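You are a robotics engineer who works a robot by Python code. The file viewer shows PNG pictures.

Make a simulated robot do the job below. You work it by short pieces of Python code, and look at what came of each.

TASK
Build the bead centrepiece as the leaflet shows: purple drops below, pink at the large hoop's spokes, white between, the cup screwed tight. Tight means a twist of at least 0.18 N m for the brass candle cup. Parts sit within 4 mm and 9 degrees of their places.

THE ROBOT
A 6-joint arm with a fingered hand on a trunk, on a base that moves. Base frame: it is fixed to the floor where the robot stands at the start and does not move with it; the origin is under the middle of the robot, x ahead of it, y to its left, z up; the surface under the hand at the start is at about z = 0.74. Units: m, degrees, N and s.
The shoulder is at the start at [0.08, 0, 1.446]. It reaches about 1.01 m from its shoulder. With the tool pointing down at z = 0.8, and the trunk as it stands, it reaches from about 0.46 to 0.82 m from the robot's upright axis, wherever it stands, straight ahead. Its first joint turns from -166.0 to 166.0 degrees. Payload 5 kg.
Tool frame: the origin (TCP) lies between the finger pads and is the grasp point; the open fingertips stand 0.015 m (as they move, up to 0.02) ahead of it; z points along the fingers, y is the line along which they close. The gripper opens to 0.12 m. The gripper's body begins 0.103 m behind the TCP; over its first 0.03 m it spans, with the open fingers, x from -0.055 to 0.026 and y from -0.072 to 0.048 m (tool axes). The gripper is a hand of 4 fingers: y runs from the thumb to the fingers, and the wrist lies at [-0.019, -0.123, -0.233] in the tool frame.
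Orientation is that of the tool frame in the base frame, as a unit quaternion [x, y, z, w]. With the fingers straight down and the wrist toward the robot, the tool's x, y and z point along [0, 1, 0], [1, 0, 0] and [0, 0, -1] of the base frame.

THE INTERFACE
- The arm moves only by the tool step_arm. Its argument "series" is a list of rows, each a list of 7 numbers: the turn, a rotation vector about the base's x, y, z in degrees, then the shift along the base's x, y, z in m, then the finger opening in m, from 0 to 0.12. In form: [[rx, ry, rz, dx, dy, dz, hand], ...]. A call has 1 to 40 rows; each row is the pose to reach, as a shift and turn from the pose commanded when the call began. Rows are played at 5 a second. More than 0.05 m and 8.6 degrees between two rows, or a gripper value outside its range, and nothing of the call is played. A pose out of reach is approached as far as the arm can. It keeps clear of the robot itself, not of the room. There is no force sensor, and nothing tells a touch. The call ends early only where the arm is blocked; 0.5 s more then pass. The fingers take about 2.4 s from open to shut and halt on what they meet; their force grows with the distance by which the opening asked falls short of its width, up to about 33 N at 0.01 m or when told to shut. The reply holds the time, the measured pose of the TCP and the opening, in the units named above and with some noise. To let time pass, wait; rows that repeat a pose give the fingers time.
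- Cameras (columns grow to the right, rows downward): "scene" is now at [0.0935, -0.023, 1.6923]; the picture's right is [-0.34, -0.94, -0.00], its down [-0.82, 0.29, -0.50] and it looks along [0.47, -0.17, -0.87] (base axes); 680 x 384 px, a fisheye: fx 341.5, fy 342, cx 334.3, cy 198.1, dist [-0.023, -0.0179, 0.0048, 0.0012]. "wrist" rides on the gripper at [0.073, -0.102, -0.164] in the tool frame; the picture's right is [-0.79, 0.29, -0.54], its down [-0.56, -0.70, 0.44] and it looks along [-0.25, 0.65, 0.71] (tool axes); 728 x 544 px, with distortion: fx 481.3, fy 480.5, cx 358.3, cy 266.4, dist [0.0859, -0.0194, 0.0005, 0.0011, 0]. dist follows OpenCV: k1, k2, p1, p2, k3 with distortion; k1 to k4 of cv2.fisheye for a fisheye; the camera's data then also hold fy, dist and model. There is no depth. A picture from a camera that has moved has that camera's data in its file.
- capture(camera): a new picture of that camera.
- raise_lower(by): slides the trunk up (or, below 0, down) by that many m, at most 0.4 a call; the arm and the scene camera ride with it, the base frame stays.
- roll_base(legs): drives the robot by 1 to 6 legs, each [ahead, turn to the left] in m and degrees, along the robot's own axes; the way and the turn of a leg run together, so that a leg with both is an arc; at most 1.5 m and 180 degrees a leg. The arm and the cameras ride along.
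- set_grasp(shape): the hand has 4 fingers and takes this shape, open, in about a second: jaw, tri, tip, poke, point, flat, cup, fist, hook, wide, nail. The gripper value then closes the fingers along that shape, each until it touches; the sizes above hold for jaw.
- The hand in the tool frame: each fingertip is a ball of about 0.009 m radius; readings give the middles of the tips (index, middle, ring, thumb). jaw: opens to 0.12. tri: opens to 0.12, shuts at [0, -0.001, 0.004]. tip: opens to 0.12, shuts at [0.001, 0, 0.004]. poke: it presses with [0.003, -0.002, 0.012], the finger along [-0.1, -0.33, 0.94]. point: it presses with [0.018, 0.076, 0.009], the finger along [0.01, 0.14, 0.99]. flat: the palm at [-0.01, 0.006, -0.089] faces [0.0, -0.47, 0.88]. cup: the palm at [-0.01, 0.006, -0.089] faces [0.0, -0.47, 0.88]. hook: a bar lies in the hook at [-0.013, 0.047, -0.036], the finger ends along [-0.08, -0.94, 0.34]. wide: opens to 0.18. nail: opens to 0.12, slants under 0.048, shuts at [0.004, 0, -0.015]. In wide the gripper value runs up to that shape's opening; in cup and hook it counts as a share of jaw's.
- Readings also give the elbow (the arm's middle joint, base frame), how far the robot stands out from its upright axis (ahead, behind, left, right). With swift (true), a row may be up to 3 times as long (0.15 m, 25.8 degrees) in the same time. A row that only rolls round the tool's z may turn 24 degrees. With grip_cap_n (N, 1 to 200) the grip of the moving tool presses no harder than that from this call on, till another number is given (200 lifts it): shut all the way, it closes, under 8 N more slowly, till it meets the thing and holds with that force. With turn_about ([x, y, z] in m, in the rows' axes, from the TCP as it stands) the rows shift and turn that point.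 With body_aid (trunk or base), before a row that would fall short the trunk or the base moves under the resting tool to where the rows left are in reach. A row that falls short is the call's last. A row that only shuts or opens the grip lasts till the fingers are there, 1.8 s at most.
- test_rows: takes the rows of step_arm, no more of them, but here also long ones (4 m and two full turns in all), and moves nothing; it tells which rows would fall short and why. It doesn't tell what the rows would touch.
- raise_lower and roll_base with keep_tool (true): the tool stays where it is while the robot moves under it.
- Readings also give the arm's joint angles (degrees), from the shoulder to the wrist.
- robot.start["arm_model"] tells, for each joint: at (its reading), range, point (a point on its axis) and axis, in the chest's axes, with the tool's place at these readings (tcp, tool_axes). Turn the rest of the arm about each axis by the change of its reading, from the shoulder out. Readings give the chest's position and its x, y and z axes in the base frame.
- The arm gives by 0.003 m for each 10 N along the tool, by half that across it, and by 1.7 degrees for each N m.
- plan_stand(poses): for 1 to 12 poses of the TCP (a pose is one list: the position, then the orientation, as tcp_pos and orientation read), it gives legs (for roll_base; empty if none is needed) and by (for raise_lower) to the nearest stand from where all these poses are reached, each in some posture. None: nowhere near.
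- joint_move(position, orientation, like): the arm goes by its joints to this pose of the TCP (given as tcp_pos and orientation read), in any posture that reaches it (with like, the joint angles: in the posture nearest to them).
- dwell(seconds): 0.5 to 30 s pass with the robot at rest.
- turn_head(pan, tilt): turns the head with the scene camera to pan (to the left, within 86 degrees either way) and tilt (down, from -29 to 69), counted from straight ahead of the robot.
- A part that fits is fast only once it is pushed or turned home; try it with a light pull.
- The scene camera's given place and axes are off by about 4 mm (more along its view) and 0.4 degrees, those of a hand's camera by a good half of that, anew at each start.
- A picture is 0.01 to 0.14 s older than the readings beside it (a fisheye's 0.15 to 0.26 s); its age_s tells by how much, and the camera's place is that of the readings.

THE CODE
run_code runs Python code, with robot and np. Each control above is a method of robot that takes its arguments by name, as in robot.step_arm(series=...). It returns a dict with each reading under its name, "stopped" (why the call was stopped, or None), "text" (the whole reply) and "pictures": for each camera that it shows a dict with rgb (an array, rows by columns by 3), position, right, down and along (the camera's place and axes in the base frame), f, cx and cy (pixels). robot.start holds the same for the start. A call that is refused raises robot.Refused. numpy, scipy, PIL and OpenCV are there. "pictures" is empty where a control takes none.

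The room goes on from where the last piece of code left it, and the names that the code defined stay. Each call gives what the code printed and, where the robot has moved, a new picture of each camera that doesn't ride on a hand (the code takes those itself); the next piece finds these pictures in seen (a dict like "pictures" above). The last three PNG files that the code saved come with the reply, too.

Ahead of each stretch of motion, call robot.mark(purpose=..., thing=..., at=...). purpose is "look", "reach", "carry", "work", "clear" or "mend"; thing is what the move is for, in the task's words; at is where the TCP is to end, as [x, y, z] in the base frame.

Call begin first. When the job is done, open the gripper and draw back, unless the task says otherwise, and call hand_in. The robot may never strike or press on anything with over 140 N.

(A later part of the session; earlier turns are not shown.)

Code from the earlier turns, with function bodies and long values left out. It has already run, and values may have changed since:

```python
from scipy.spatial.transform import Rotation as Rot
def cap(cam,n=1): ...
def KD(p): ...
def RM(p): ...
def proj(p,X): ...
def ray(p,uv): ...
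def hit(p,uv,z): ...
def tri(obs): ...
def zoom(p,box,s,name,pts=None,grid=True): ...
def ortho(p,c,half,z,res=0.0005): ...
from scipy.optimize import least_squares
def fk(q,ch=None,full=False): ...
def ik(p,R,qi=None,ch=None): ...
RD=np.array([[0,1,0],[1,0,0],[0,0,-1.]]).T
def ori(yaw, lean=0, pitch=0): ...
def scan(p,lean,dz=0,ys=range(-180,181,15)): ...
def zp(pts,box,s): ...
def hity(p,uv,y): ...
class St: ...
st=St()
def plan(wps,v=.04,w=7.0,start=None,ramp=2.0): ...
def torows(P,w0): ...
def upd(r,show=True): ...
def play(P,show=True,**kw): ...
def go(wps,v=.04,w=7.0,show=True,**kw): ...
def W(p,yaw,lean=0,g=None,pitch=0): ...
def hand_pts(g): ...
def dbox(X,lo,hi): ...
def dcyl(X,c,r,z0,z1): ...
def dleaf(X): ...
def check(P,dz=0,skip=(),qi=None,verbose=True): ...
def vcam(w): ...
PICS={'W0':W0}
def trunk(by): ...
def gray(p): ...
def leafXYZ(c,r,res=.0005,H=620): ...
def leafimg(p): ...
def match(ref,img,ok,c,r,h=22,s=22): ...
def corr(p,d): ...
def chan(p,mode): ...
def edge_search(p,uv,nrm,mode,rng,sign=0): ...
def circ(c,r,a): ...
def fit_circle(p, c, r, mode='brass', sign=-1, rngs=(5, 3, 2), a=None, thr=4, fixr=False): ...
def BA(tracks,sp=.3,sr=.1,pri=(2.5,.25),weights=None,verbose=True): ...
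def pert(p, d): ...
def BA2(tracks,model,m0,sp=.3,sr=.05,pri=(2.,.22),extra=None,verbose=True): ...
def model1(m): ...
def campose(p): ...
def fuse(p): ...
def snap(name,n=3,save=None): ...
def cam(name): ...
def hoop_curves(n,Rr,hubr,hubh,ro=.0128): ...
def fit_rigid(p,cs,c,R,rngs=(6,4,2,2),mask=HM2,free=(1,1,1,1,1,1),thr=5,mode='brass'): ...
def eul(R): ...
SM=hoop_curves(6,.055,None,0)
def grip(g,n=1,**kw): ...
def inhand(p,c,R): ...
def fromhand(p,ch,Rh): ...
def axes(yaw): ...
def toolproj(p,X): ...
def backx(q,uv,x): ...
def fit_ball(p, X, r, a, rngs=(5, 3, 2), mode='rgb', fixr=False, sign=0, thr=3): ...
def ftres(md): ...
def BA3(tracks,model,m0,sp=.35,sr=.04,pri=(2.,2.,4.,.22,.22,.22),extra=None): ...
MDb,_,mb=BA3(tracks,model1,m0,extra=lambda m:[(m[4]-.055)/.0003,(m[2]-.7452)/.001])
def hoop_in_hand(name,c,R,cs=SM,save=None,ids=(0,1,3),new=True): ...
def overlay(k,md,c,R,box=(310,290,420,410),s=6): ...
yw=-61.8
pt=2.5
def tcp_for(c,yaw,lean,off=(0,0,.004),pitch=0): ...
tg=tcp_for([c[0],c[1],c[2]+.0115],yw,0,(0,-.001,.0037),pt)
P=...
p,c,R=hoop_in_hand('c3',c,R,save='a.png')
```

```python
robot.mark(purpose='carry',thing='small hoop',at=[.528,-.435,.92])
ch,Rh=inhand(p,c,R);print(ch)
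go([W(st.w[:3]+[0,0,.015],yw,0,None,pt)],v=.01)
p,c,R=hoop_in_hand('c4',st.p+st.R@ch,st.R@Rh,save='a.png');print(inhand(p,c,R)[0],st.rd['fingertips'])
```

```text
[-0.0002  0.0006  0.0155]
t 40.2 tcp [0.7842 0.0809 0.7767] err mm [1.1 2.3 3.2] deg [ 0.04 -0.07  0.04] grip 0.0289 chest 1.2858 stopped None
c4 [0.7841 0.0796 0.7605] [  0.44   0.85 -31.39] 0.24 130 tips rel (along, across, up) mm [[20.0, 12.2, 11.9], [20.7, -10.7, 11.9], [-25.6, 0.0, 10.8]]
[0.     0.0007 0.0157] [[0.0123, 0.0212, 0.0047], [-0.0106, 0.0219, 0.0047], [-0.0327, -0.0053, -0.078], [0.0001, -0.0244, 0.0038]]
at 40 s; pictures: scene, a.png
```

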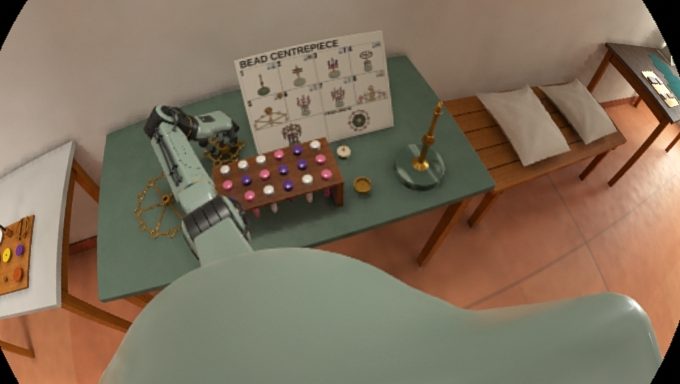

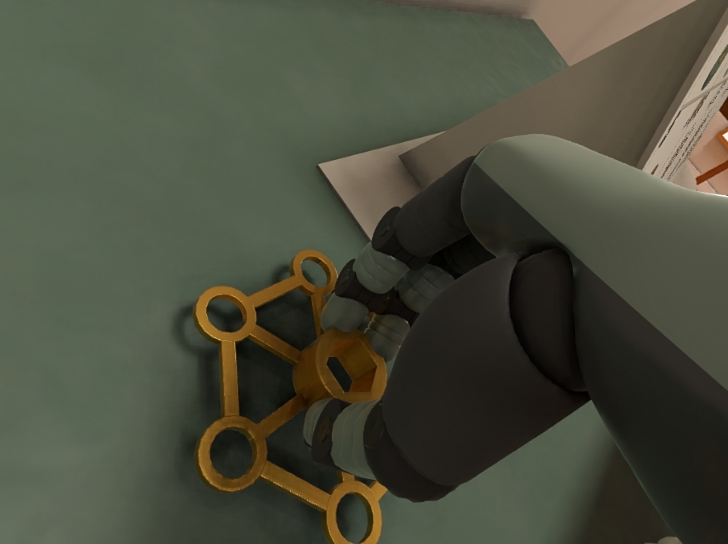

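```python
ch,Rh=inhand(p,c,R)
POST=np.array([.5295,-.434])
def postpts(xy=None): 
    xy=POST if xy is None else xy;return np.array([[*xy,z] for z in(.77,.875,.893,.98,1.012)])
for w in [W((.475,-.37,1.07),-63,0,None,pt),W((.47,-.40,1.06),-63,0,None,pt),W((.49,-.30,1.06),-63,0,None,pt),W((.50,-.42,1.06),-63,0,None,pt),W((.5295,-.434,1.045),-63,0,None,pt)]:
    print(w[:3],proj(vcam(w),postpts()).round().astype(int).tolist())
trunk(.16)
P=plan([W((.74,.07,.985),-62,0,None,pt),W((.60,-.12,1.05),-63,0,None,pt),W((.49,-.31,1.065),-63,0,None,pt)],v=.04)
check(P);play(P)
p,c,R=hoop_in_hand('c5',st.p+st.R@ch,st.R@Rh,save='a.png');print(inhand(p,c,R)[0],st.rd['fingertips'])
```

```text
[ 0.475 -0.37   1.07 ] [[185, 392], [228, 352], [237, 344], [288, 295], [312, 273]]
[ 0.47 -0.4   1.06] [[156, 403], [196, 362], [205, 353], [256, 301], [280, 276]]
[ 0.49 -0.3   1.06] [[255, 364], [304, 324], [314, 316], [372, 269], [398, 247]]
[ 0.5  -0.42  1.06] [[154, 447], [196, 412], [205, 404], [259, 360], [285, 338]]
[ 0.5295 -0.434   1.045 ] [[163, 485], [210, 456], [220, 450], [283, 411], [314, 392]]
t 42.7 tcp [0.7829 0.0815 0.9342] err mm [-0.2  2.9  0.7] deg [ 0.04 -0.07  0.04] grip 0.0273 chest 1.4464 stopped None
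n 16 ik 0.0 {'table': (0.1872, 0, 4), 'rack': (0.1153, 2, 4), 'leaf': (0.0527, 0, 1), 'post': (0.104, 15, 1)} qmin [ -17.   14.    0.   54.  -40. -108.   21.] qmax [ 31.  42.   0. 125. -20. -88.  77.]
t 46.9 tcp [ 0.4901 -0.3071  1.0654] err mm [0.1 2.9 0.4] deg [0.02 0.02 0.18] grip 0.0272 chest 1.4463 stopped None
c5 [ 0.492  -0.3093  1.0487] [  0.26   0.05 -33.29] 0.26 122 tips rel (along, across, up) mm [[19.6, 12.1, 12.5], [19.7, -11.1, 12.9], [-26.5, -1.0, 11.9]]
[0.0002 0.0011 0.0163] [[0.0123, 0.0212, 0.0047], [-0.0109, 0.0213, 0.0043], [-0.0327, -0.0053, -0.078], [-0.0007, -0.0249, 0.0033]]
at 47 s; pictures: scene, a.png
```

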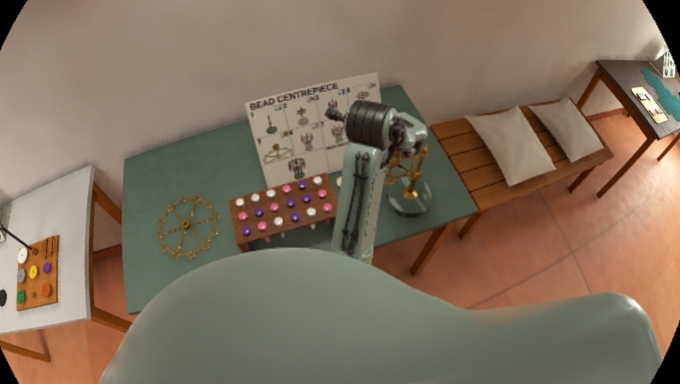

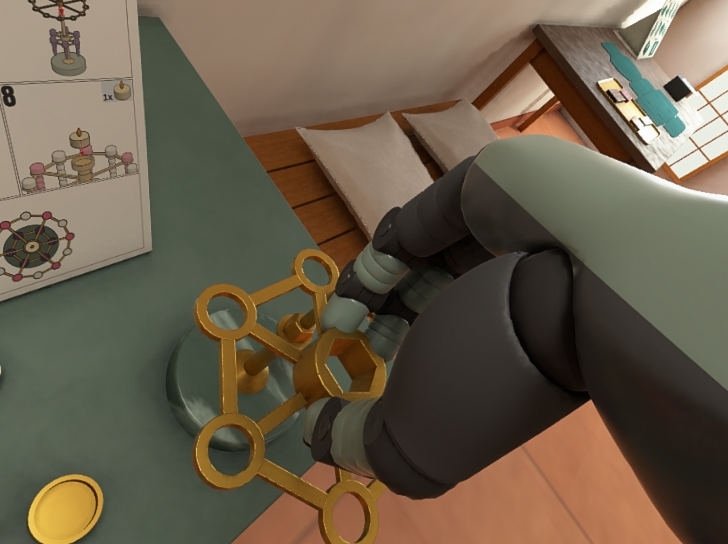

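```python
ch,Rh=inhand(p,c,R)
PZ=dict(cone=.7698,loc=.8752,upc=.9805,top=1.0122)
def post_outline(xy):
    a=np.linspace(0,2*np.pi,40,endpoint=False);h=np.radians(np.arange(-3,357,60))
    return np.concatenate([circ([*xy,PZ['cone']],.0237,a),circ([*xy,PZ['loc']],.0169,a),circ([*xy,PZ['upc']],.0103,a[::2]),circ([*xy,PZ['top']],.003,a[::4]),circ([*xy,.8935],.0100,h),circ([*xy,PZ['loc']],.013,h)])
zoom(p,(200,280,360,420),7,'a.png',pts=proj(p,post_outline(POST)))
print(fit_circle(p,[*POST,PZ['cone']],.0237,rngs=(3,2))[:4])
def move_obj(c,target,dyaw=0,**kw):
    w=st.w.copy();w[:3]+=np.array(target)-c;w[3]+=dyaw;return w
wv=move_obj(c,[*POST,1.026],.3);wv[1]+=.001
go([W((wv[0]-.006,wv[1]+.025,1.058),wv[3],0,None,pt),wv],v=.03)
p,c,R=hoop_in_hand('c6',st.p+st.R@ch,st.R@Rh,save='c.png');print(inhand(p,c,R)[0])
zoom(p,(120,330,400,530),5,'b.png',pts=proj(p,post_outline(POST)))
```

```text
(array([ 0.5292, -0.4331,  0.7698]), np.float64(0.02378278206801061), np.float64(0.1452109643708295), 39)
t 48.7 tcp [ 0.5271 -0.432   1.043 ] err mm [-0.4  1.7  0.7] deg [ 0.02  0.02 -0.12] grip 0.0272 chest 1.4463 stopped None
c6 [ 0.528  -0.4341  1.0273] [  0.18   0.08 -33.52] 0.26 121 tips rel (along, across, up) mm [[19.8, 11.9, 12.2], [19.8, -11.3, 12.6], [-26.4, -0.9, 11.6]]
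[0.0003 0.001  0.0161]
at 49 s; pictures: scene, a.png, c.png, b.png
```

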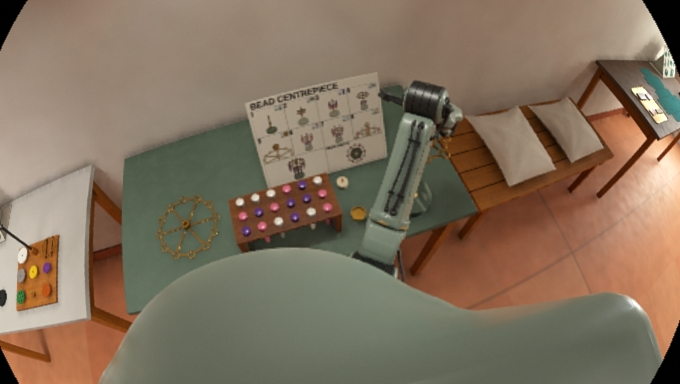

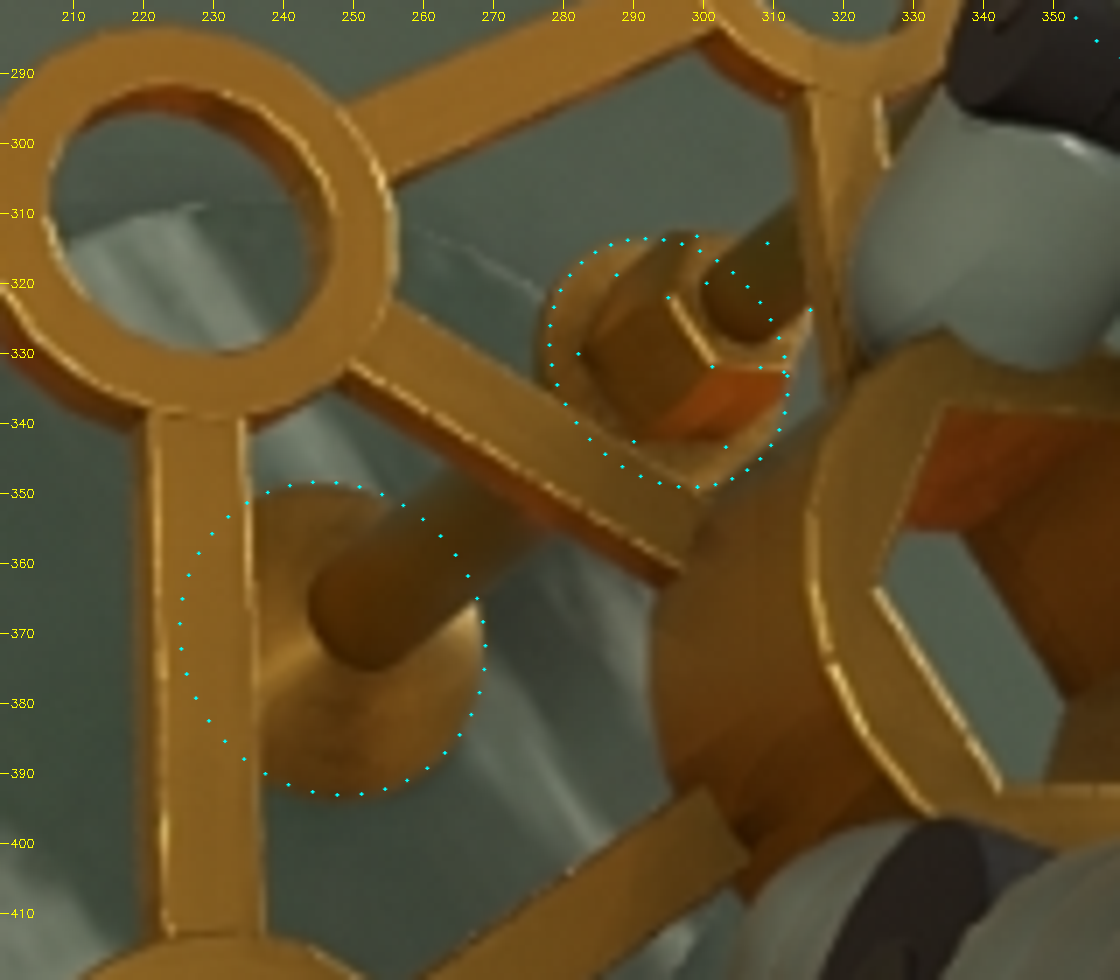

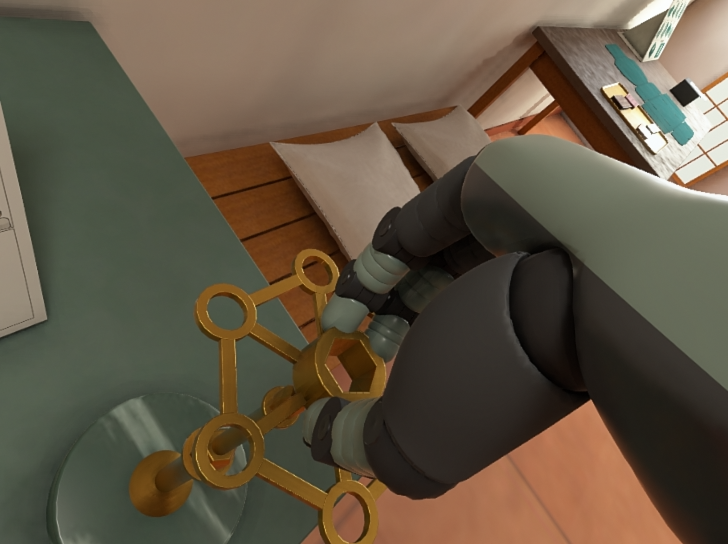

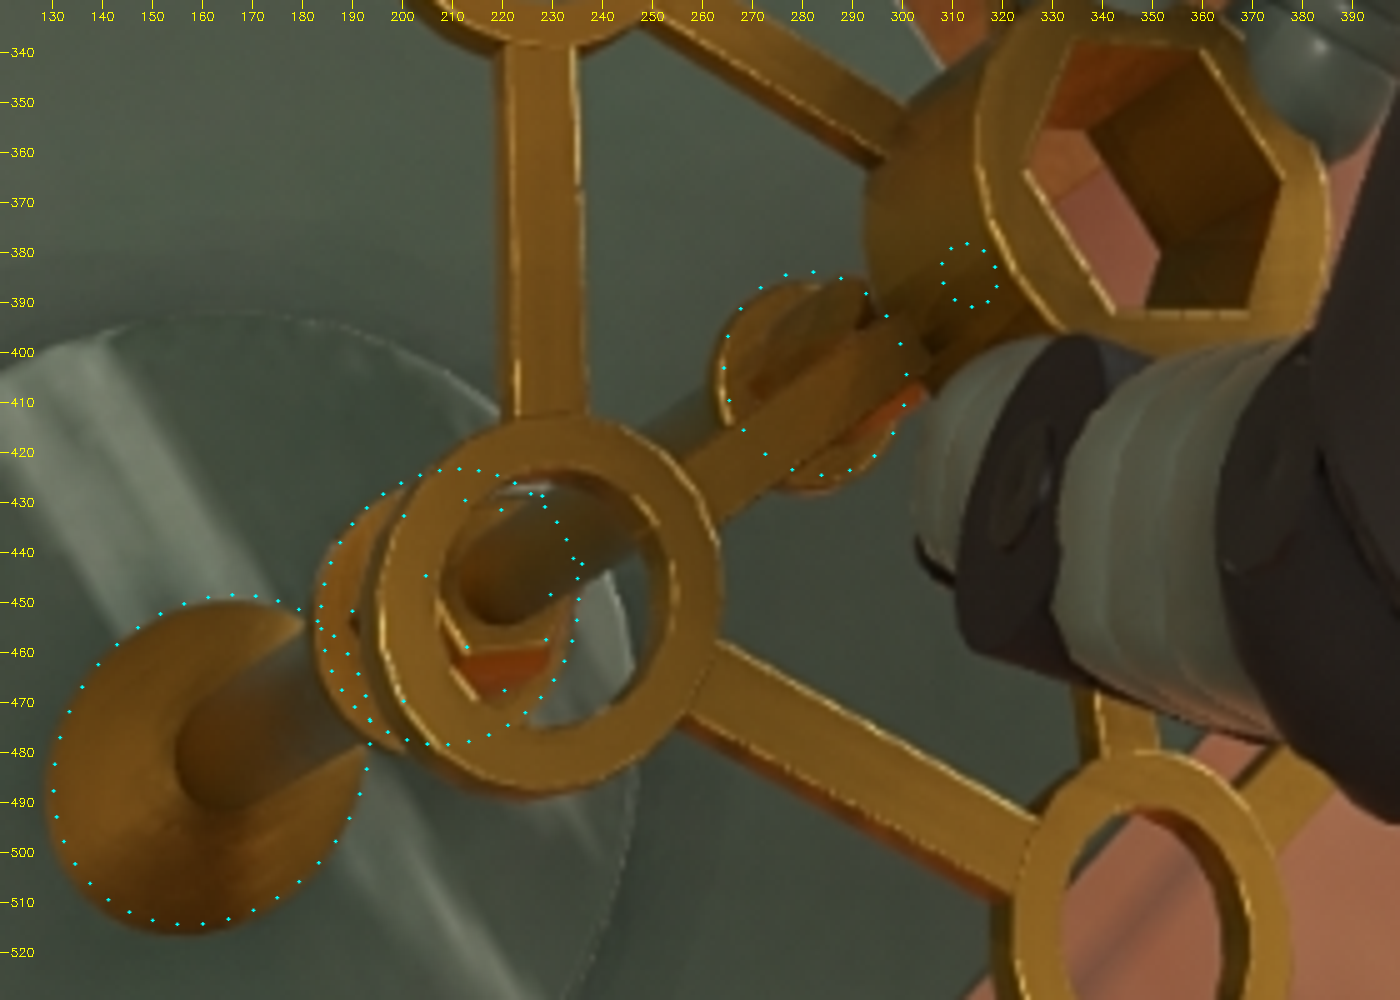

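```python
def find_post(p,show=True):
    o={}
    for nm,r in(('cone',.0237),('loc',.0169),('upc',.0103)):
        cc,rr,res,n,e=fit_circle(p,[*POST,PZ[nm]],r,rngs=(4,3,2),fixr=True);o[nm]=cc[:2]
        if show: print(nm,cc,round(res,2),n)
    return o
o=find_post(p)
hx=zp([(1025,172),(1075,50),(1200,50),(1283,180),(1248,313),(1115,313)],(120,330),5)
H=hit(p,hx,c[2]+.016);print(H.mean(0),c,np.linalg.norm(H-H.mean(0),axis=1),np.degrees(np.arctan2(*(H-H.mean(0)).T[1::-1]))%60)
for k in('W0','a1'): print(k);find_post(cam(k))
```

```text
cone [ 0.5288 -0.4325  0.7698] 0.16 61
loc [ 0.529  -0.4326  0.8752] 0.14 46
upc [ 0.5288 -0.4326  0.9805] 0.08 46
[ 0.5279 -0.434   1.0433] [ 0.528  -0.4341  1.0273] [0.0134 0.0129 0.0137 0.0133 0.0135 0.0134] [56.8651 58.0955 57.6842 57.6763 57.3871 57.1137]
W0
cone [ 0.5294 -0.4339  0.7698] 0.16 64
loc [ 0.5294 -0.4336  0.8752] 0.1 61
upc [ 0.5292 -0.4338  0.9805] 0.1 57
a1
cone [ 0.5293 -0.4339  0.7698] 0.15 56
loc [ 0.5297 -0.434   0.8752] 0.12 63
upc [ 0.5295 -0.4342  0.9805] 0.1 56
at 49 s; pictures: none, as the robot has not moved
```

```python
ch,Rh=inhand(p,c,R)
w1=st.w.copy();w1[:2]+=[.001,.0014];w1[2]-=.012
w2=w1.copy();w2[2]=st.w[2]-(c[2]-.989)
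go([w1,w2],v=.015)
p,c,R=hoop_in_hand('c7',st.p+st.R@ch,st.R@Rh);print(inhand(p,c,R)[0])
o=find_post(p);print((o['cone']-c[:2])*1000,(o['loc']-c[:2])*1000)
zoom(p,(120,300,400,510),5,'b.png',pts=proj(p,post_outline(o['cone'])))
```

```text
t 50.2 tcp [ 0.5284 -0.4317  1.0042] err mm [-0.1  0.6  0.3] deg [-0.01  0.13 -0.01] grip 0.0272 chest 1.4463 stopped None
c7 [ 0.5299 -0.4326  0.9889] [  0.02   0.17 -33.51] 0.27 114 tips rel (along, across, up) mm [[19.8, 12.0, 12.2], [19.8, -11.2, 12.6], [-26.4, -1.0, 11.6]]
[0.0003 0.0009 0.016 ]
cone [ 0.5295 -0.4333  0.7698] 0.16 57
loc [ 0.5297 -0.4336  0.8752] 0.18 37
upc [ 0.5302 -0.4346  0.9805] 0.12 10
[-0.4513 -0.603 ] [-0.1907 -0.9226]
at 50 s; pictures: scene, b.png
```

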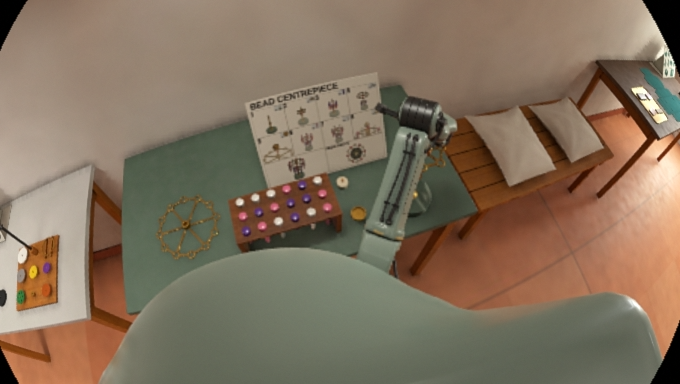

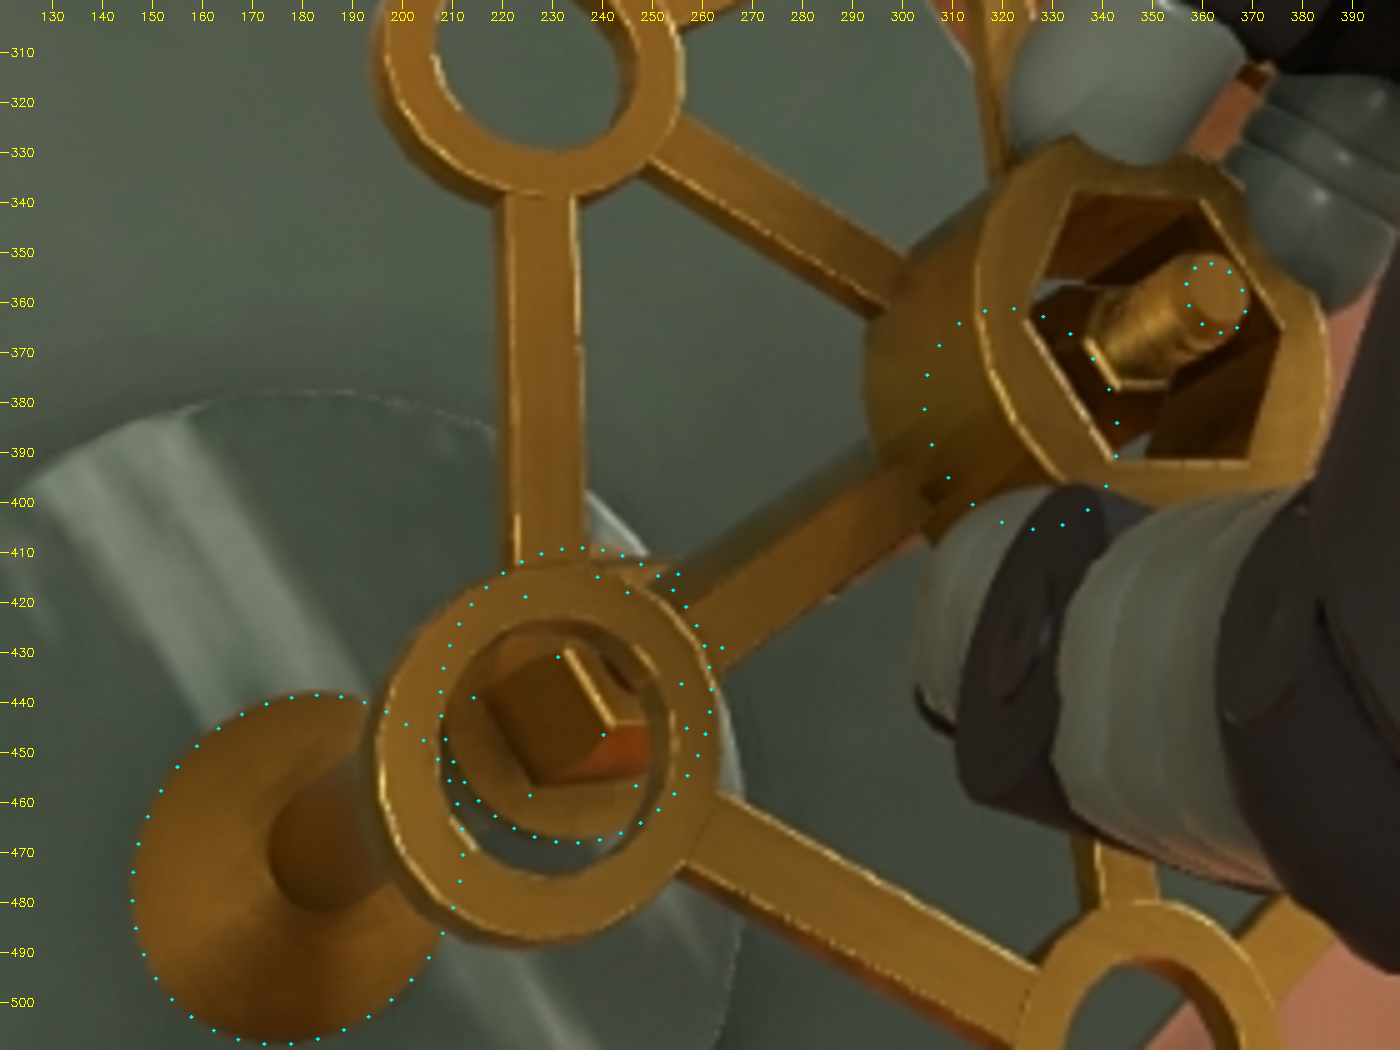

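```python
ch,Rh=inhand(p,c,R)
w1=st.w.copy();w1[:2]+=[-.0003,-.0006];w1[2]-=.034
go([w1],v=.008)
p,c,R=hoop_in_hand('c8',st.p+st.R@ch,st.R@Rh,save='a.png');print(inhand(p,c,R)[0])
o=find_post(p);print((o['cone']-c[:2])*1000,(o['loc']-c[:2])*1000)
```

```text
t 51.7 tcp [ 0.5316 -0.4315  0.9953] err mm [ 3.4  1.4 25.4] deg [-1.8  -1.25 -0.08] grip 0.0304 chest 1.4457 stopped None
c8 [ 0.5305 -0.4324  0.9825] [ -9.25  -1.78 -33.41] 0.24 109 tips rel (along, across, up) mm [[18.8, 12.2, 11.2], [18.1, -11.3, 12.9], [-27.2, 1.5, 8.1]]
[-0.0009 -0.0004  0.0134]
cone [ 0.5296 -0.4335  0.7698] 0.14 56
loc [ 0.5296 -0.4338  0.8752] 0.11 41
upc [ 0.5307 -0.4335  0.9805] 0.22 23
[-0.9344 -1.1694] [-0.9141 -1.4896]
at 52 s; pictures: scene, a.png
```

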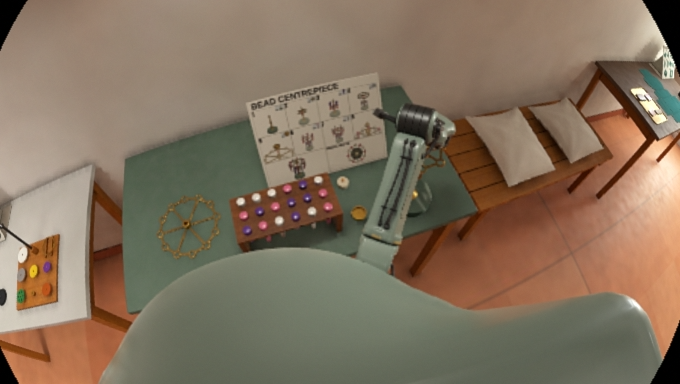

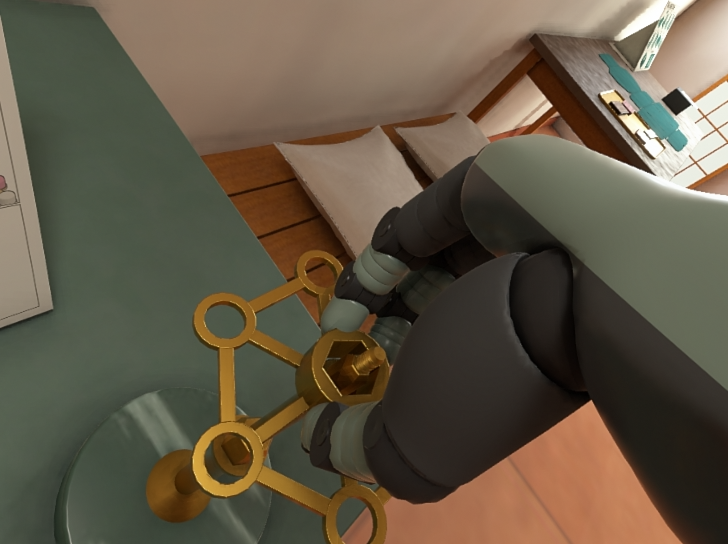

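```python
robot.mark(purpose='mend',thing='small hoop',at=[.528,-.433,1.003])
ch,Rh=inhand(p,c,R)
w1=st.w.copy();w1[2]+=.033
go([w1],v=.015)
p,c,R=hoop_in_hand('c9',st.p+st.R@ch,st.R@Rh,save='a.png');print(inhand(p,c,R)[0],st.rd['fingertips'])
o=find_post(p);print((o['cone']-c[:2])*1000,(o['loc']-c[:2])*1000)
zoom(p,(280,310,410,430),9,'b.png',pts=proj(p,np.r_[post_outline(o['loc']),circ([0,0,.016],.0137,np.radians(np.arange(30,390,60)))@R.T+c,circ([0,0,-.003],.0137,np.radians(np.arange(30,390,60)))@R.T+c]))
zoom(cam('c8'),(280,310,410,430),9,'c.png')
```

```text
t 53.2 tcp [ 0.5296 -0.4309  1.0044] err mm [1.4 2.  1.5] deg [ 0.02  0.02 -0.23] grip 0.0278 chest 1.4467 stopped None
c9 [ 0.5297 -0.4327  0.9899] [ -3.81   0.86 -33.96] 0.25 107 tips rel (along, across, up) mm [[20.0, 12.7, 10.8], [19.0, -11.4, 11.5], [-26.0, 0.7, 10.9]]
[-0.0002  0.0008  0.0149] [[0.0126, 0.0212, 0.005], [-0.0115, 0.0203, 0.0042], [-0.0327, -0.0053, -0.078], [0.0004, -0.0247, 0.0029]]
cone [ 0.5294 -0.4327  0.7698] 0.16 56
loc [ 0.5297 -0.4329  0.8752] 0.16 37
upc [ 0.529  -0.4339  0.9805] 0.2 11
[-0.2626 -0.0049] [ 0.0485 -0.2555]
at 53 s; pictures: scene, a.png, b.png, c.png
```

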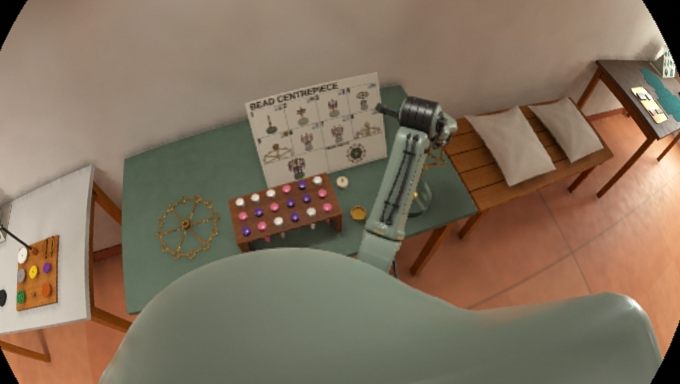

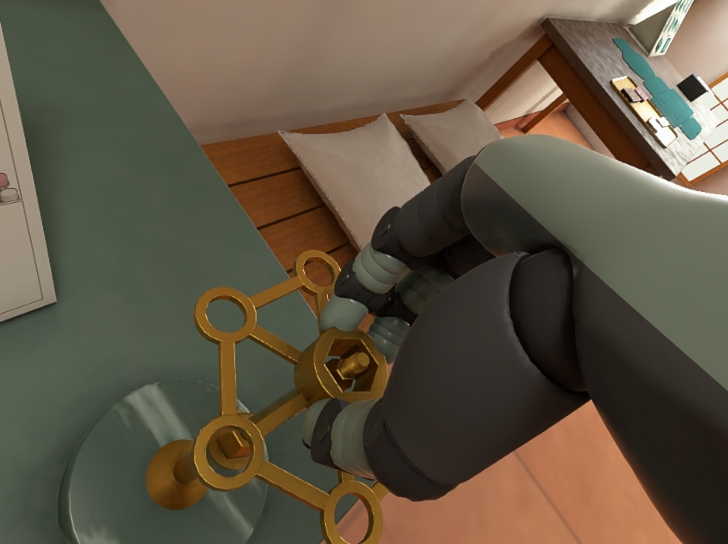

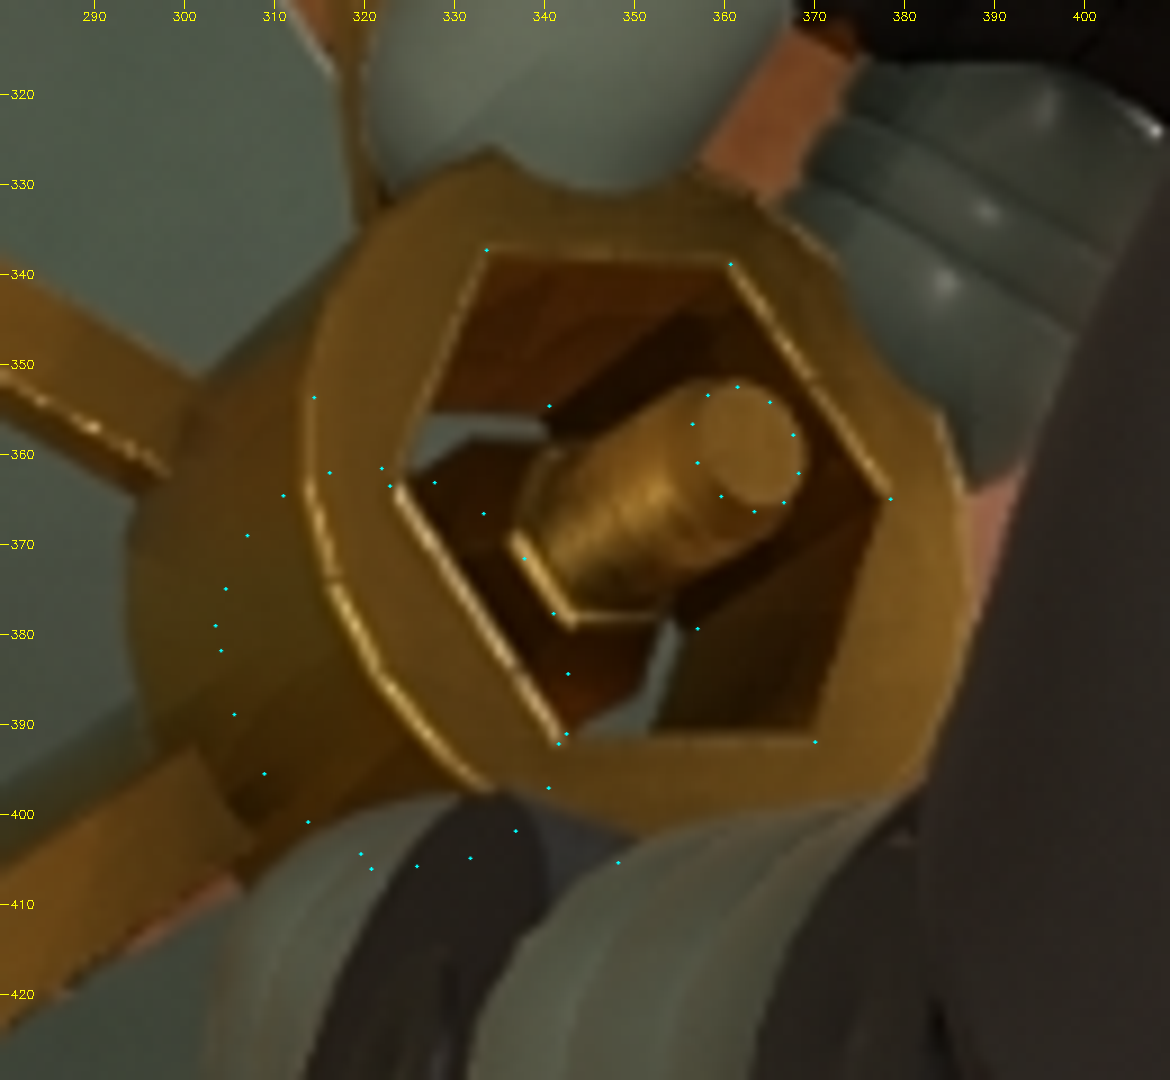

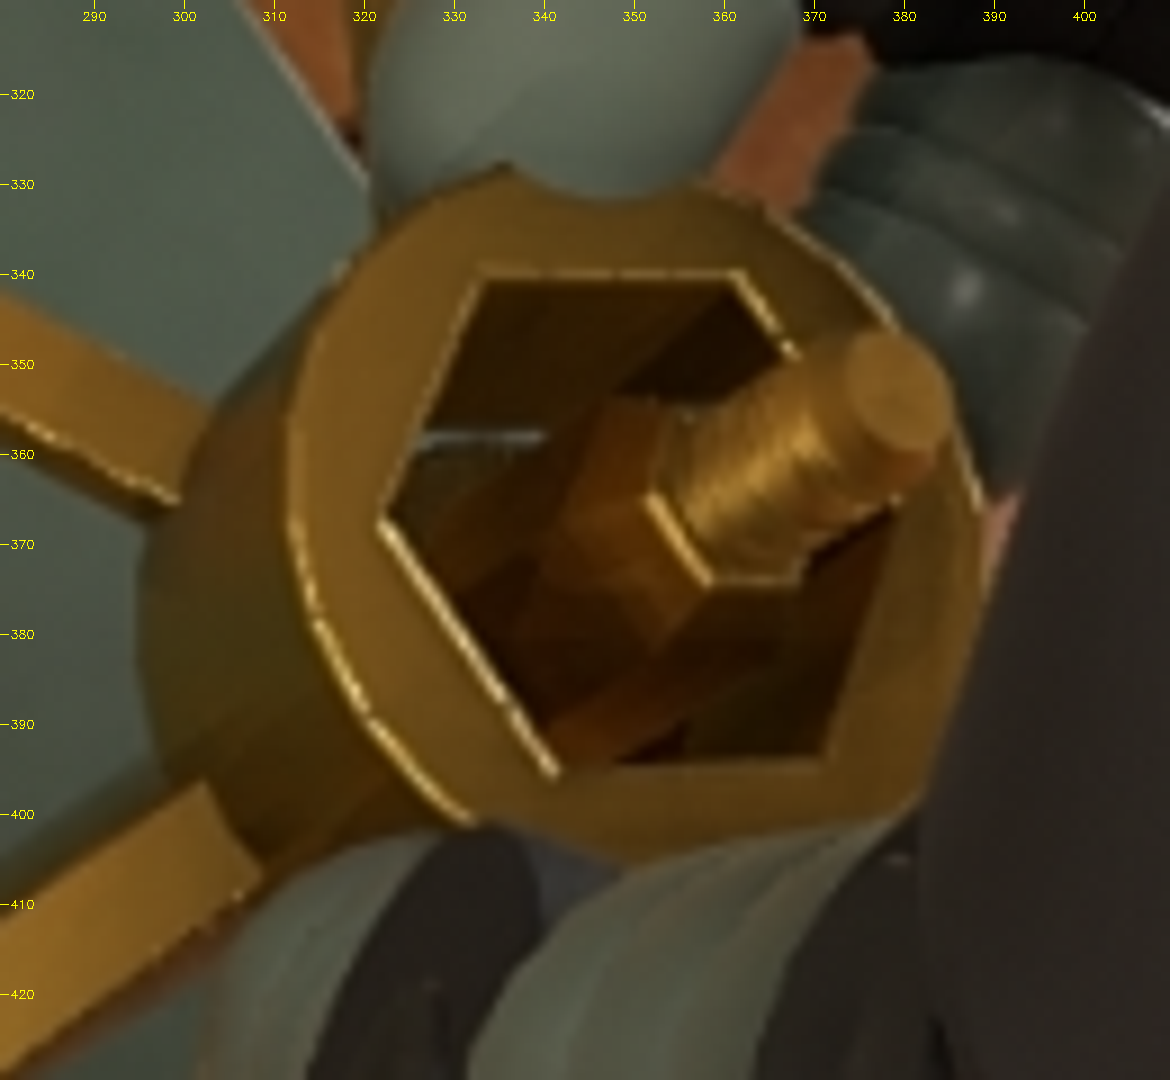

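```python
def toW(p,R,g=None):
    e=-Rot.from_matrix(RD.T@R).as_euler('ZYX',degrees=True);return np.array([*p,*e,st.w[6] if g is None else g])
def rot_about(w,dR,pivot_off,shift=(0,0,0)):
    # turn the hand by dR about the point TCP+pivot_off, then shift
    return toW(w[:3]+pivot_off-dR@pivot_off+np.array(shift),dR@ori(*w[3:6]),w[6])
def level(R,yaw=None):
    y=Rot.from_matrix(R).as_euler('xyz',degrees=True)[2] if yaw is None else yaw
    return Rot.from_euler('z',y,degrees=True).as_matrix()@R.T
ch,Rh=inhand(p,c,R)
w1=rot_about(st.w,level(R,-33.2),c-p['ftp'],(0,-.0006,-.002));print(w1)
robot.mark(purpose='carry',thing='small hoop',at=[.529,-.434,.93])
go([w1],v=.01,w=3)
p,c,R=hoop_in_hand('c10',st.p+st.R@ch,st.R@Rh);print(inhand(p,c,R)[0])
o=find_post(p,False);print((o['cone']-c[:2])*1000,(o['loc']-c[:2])*1000)
```

```text
[  0.5275  -0.4342   1.0009 -62.0012  -3.7513   1.423    0.02  ]
t 54.1 tcp [ 0.5292 -0.4324  1.0022] err mm [1.7 1.8 1.3] deg [-0.14  0.17 -0.16] grip 0.0278 chest 1.4467 stopped None
c10 [ 0.5301 -0.4335  0.9873] [ -0.65  -0.05 -33.05] 0.23 101 tips rel (along, across, up) mm [[20.0, 12.1, 11.4], [19.1, -12.0, 10.7], [-25.9, -0.0, 11.5]]
[-0.0002  0.0009  0.0151]
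[-1.0478  0.2402] [-0.7325 -0.0683]
at 54 s; pictures: scene
```

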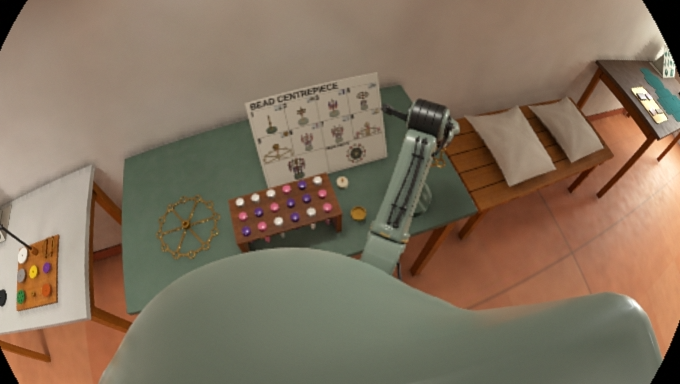

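```python
def stepdown(name,dx,dy,dz,v=.006,cs=SM):
    global p,c,R,o
    ch,Rh=inhand(p,c,R);w1=st.w.copy();w1[:3]+=[dx,dy,dz];go([w1],v=v)
    p,c,R=hoop_in_hand(name,st.p+st.R@ch,st.R@Rh,cs=cs,save='a.png')
    o=find_post(p,False);print('post-hoop',(o['cone']-c[:2])*1000,(o['loc']-c[:2])*1000)
stepdown('c11',-.0006,0,-.008)
```

```text
t 55.1 tcp [ 0.528  -0.4327  0.995 ] err mm [1.1 1.5 2.1] deg [ 0.36  0.06 -0.15] grip 0.0264 chest 1.4467 stopped None
c11 [ 0.5291 -0.4335  0.9795] [ -0.32  -0.52 -33.  ] 0.25 99 tips rel (along, across, up) mm [[20.0, 12.0, 11.7], [18.7, -12.3, 11.5], [-26.0, -0.1, 12.1]]
post-hoop [-0.1565  0.4177] [0.2375 0.0467]
at 55 s; pictures: scene, a.png
```

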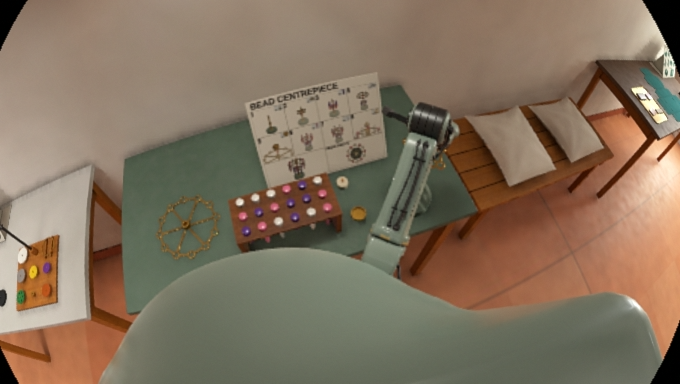

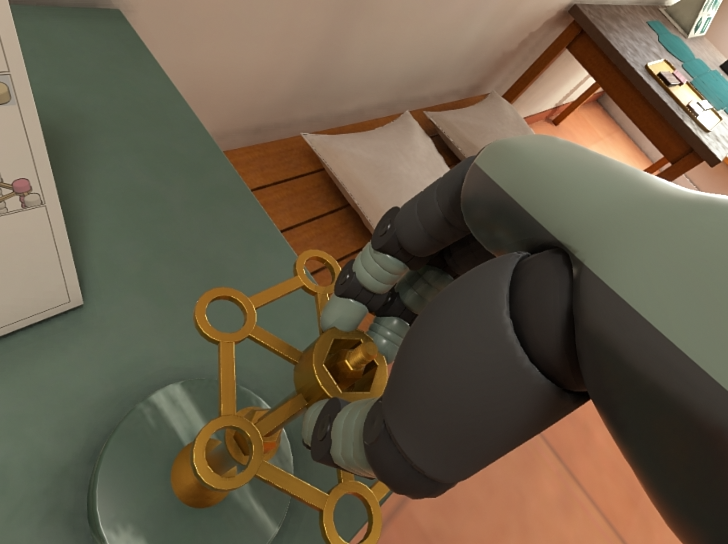

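```python
stepdown('c12',0,0,-.012,v=.008)
if st.e[2]<.004: stepdown('c13',0,0,-.038,v=.012)
zoom(p,(200,250,520,520),4,'b.png',pts=proj(p,post_outline(o['cone'])))
```

```text
t 56.1 tcp [ 0.5283 -0.4323  0.9829] err mm [1.4 1.9 2. ] deg [ 0.36  0.06 -0.15] grip 0.0262 chest 1.4467 stopped None
c12 [ 0.5293 -0.4332  0.9671] [ -0.08  -0.21 -33.28] 0.24 103 tips rel (along, across, up) mm [[20.2, 11.9, 11.6], [18.8, -12.3, 11.3], [-26.1, -0.7, 10.7]]
post-hoop [0.6579 0.811 ] [0.8199 0.3696]
t 57.7 tcp [ 0.527  -0.4333  0.9443] err mm [0.1 0.9 1.4] deg [ 0.36  0.06 -0.15] grip 0.0262 chest 1.4467 stopped None
c13 [ 0.5287 -0.4337  0.9289] [ -0.9   -0.13 -33.44] 0.25 120 tips rel (along, across, up) mm [[20.2, 11.9, 11.3], [18.9, -12.4, 11.0], [-26.0, -0.7, 10.4]]
post-hoop [1.404  0.2703] [ 1.6152 -0.189 ]
at 58 s; pictures: scene, a.png, b.png
```

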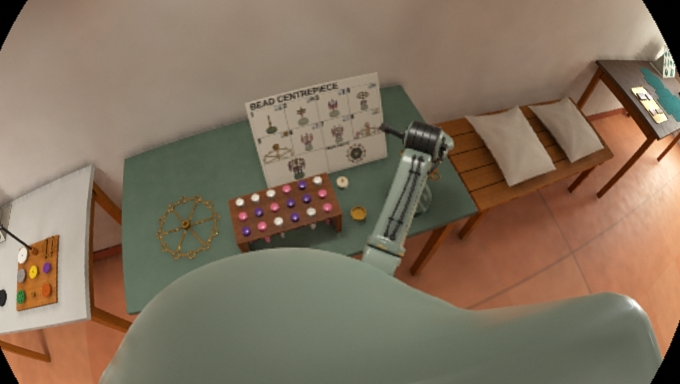

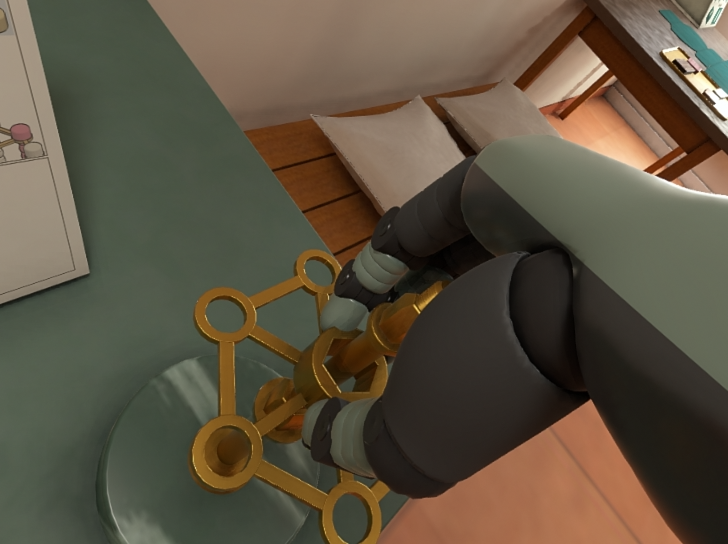

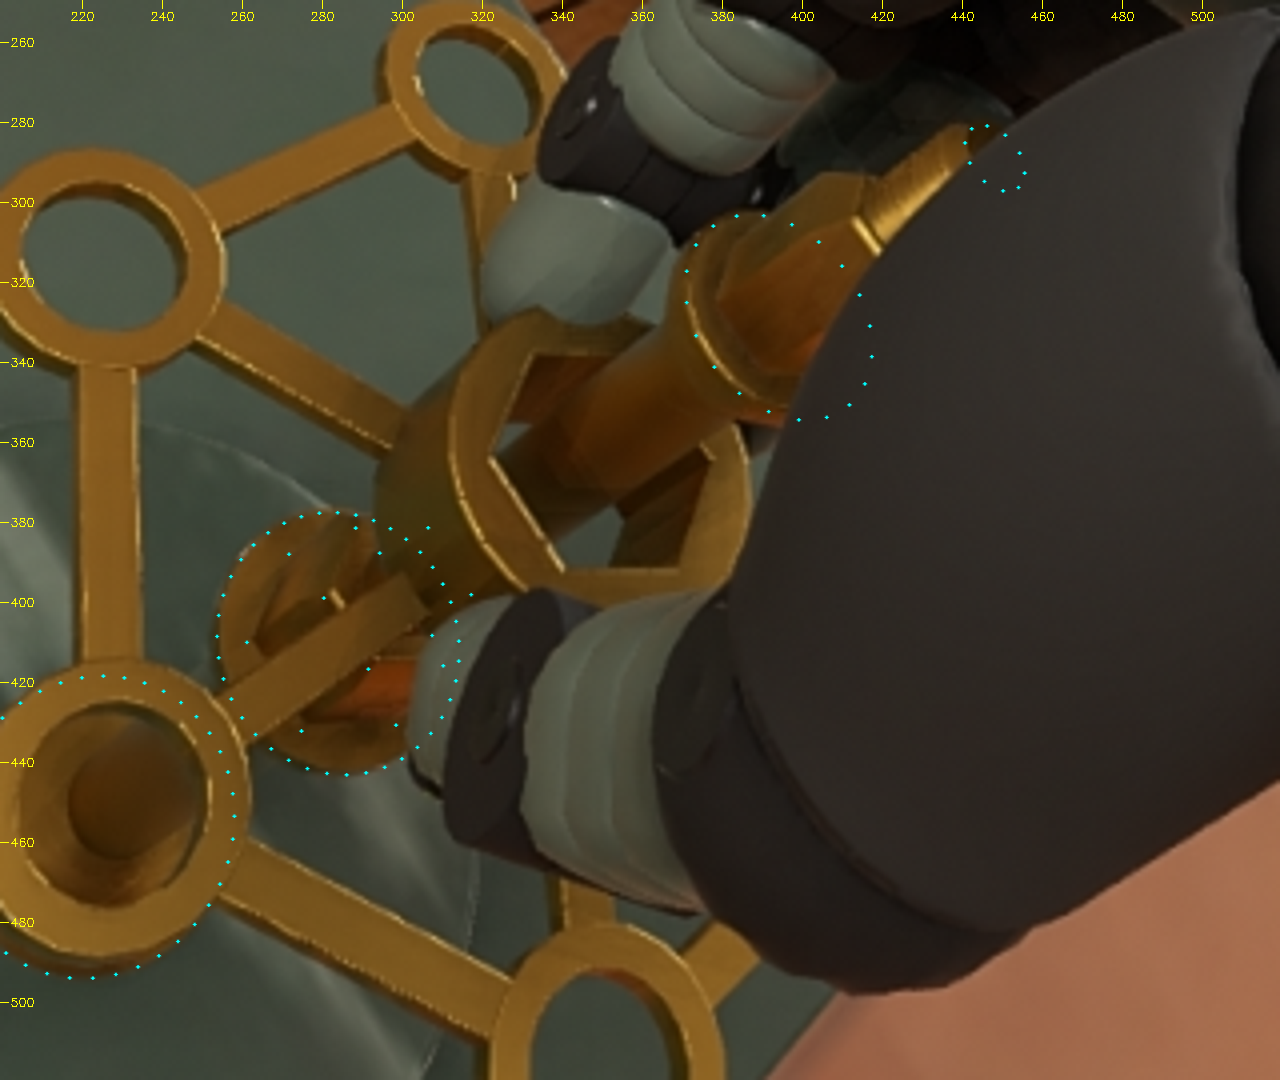

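```python
stepdown('c14',.0008,0,-.0165,v=.008)
print(c[2]-.003)
```

```text
t 59.2 tcp [ 0.5278 -0.4331  0.9287] err mm [0.1 1.1 2.3] deg [ 0.24  0.03 -0.04] grip 0.0259 chest 1.4467 stopped None
c14 [ 0.5251 -0.4309  0.9219] [ -2.48   2.4  -36.17] 0.19 61 tips rel (along, across, up) mm [[23.9, 13.9, 2.1], [20.5, -9.7, 2.0], [-21.9, 2.3, 1.4]]
post-hoop [ 3.8146 -2.2702] [ 4.1566 -2.6482]
0.9189260139475266
at 59 s; pictures: scene, a.png
```

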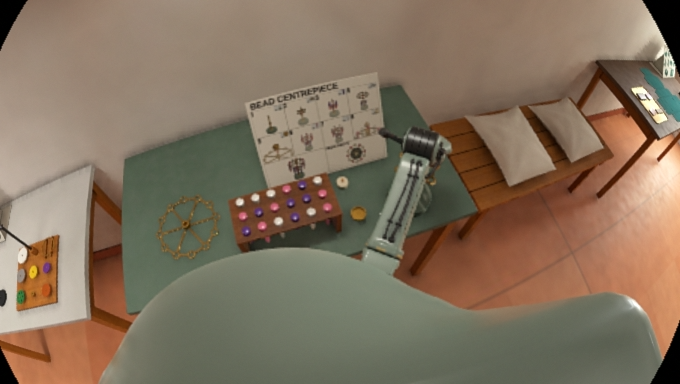

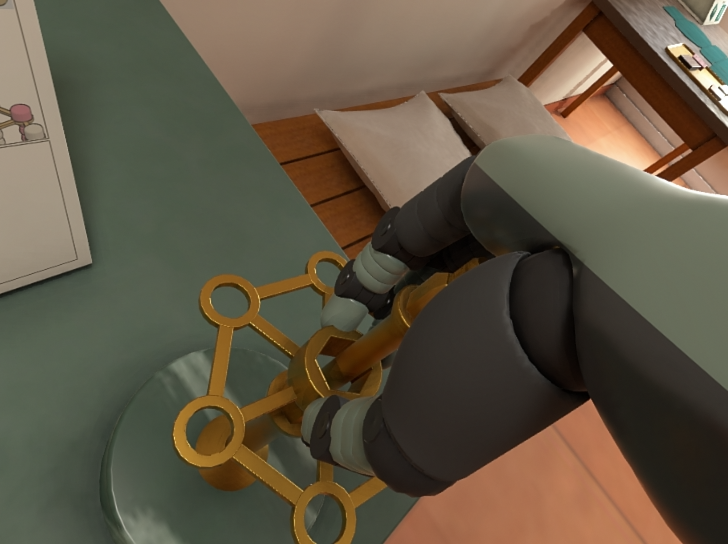

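```python
def fit_from_eyes(p,uvs,z,Rr=.055,n=6,cs=SM):
    P=hit(p,uvs,z)[:,:2]
    s=least_squares(lambda x:np.linalg.norm(P-x,axis=1)-Rr,POST);a=np.arctan2(*(P-s.x).T[::-1]);a0=np.angle(np.exp(1j*6*a).mean())/6
    return fit_rigid(p,cs,[*s.x,z],Rot.from_euler('z',a0).as_matrix(),rngs=(8,6,4,2,2))
c,R,res,n,E=fit_from_eyes(p,[(231,300),(209,430),(323,512),(327,272)],.913);print(c,eul(R),res,n)
print(st.rd['fingertips'],inhand(p,c,R)[0],find_post(p))
zoom(p,(170,240,520,544),3.6,'b.png',pts=E)
```

```text
[ 0.5303 -0.4314  0.9126] [-2.02  1.65 17.63] 0.23882274710427256 123
cone [ 0.529  -0.4332  0.7698] 0.15 44
loc [ 0.5293 -0.4335  0.8752] 0.04 27
upc [ 0.5296 -0.4335  0.9805] 0.02 23
[[0.0126, 0.0212, 0.005], [-0.011, 0.0179, 0.0035], [-0.0327, -0.0053, -0.078], [0.0008, -0.0246, 0.0041]] [ 0.0022 -0.0001  0.0154] {'cone': array([ 0.529 , -0.4332]), 'loc': array([ 0.5293, -0.4335]), 'upc': array([ 0.5296, -0.4335])}
at 59 s; pictures: b.png
```

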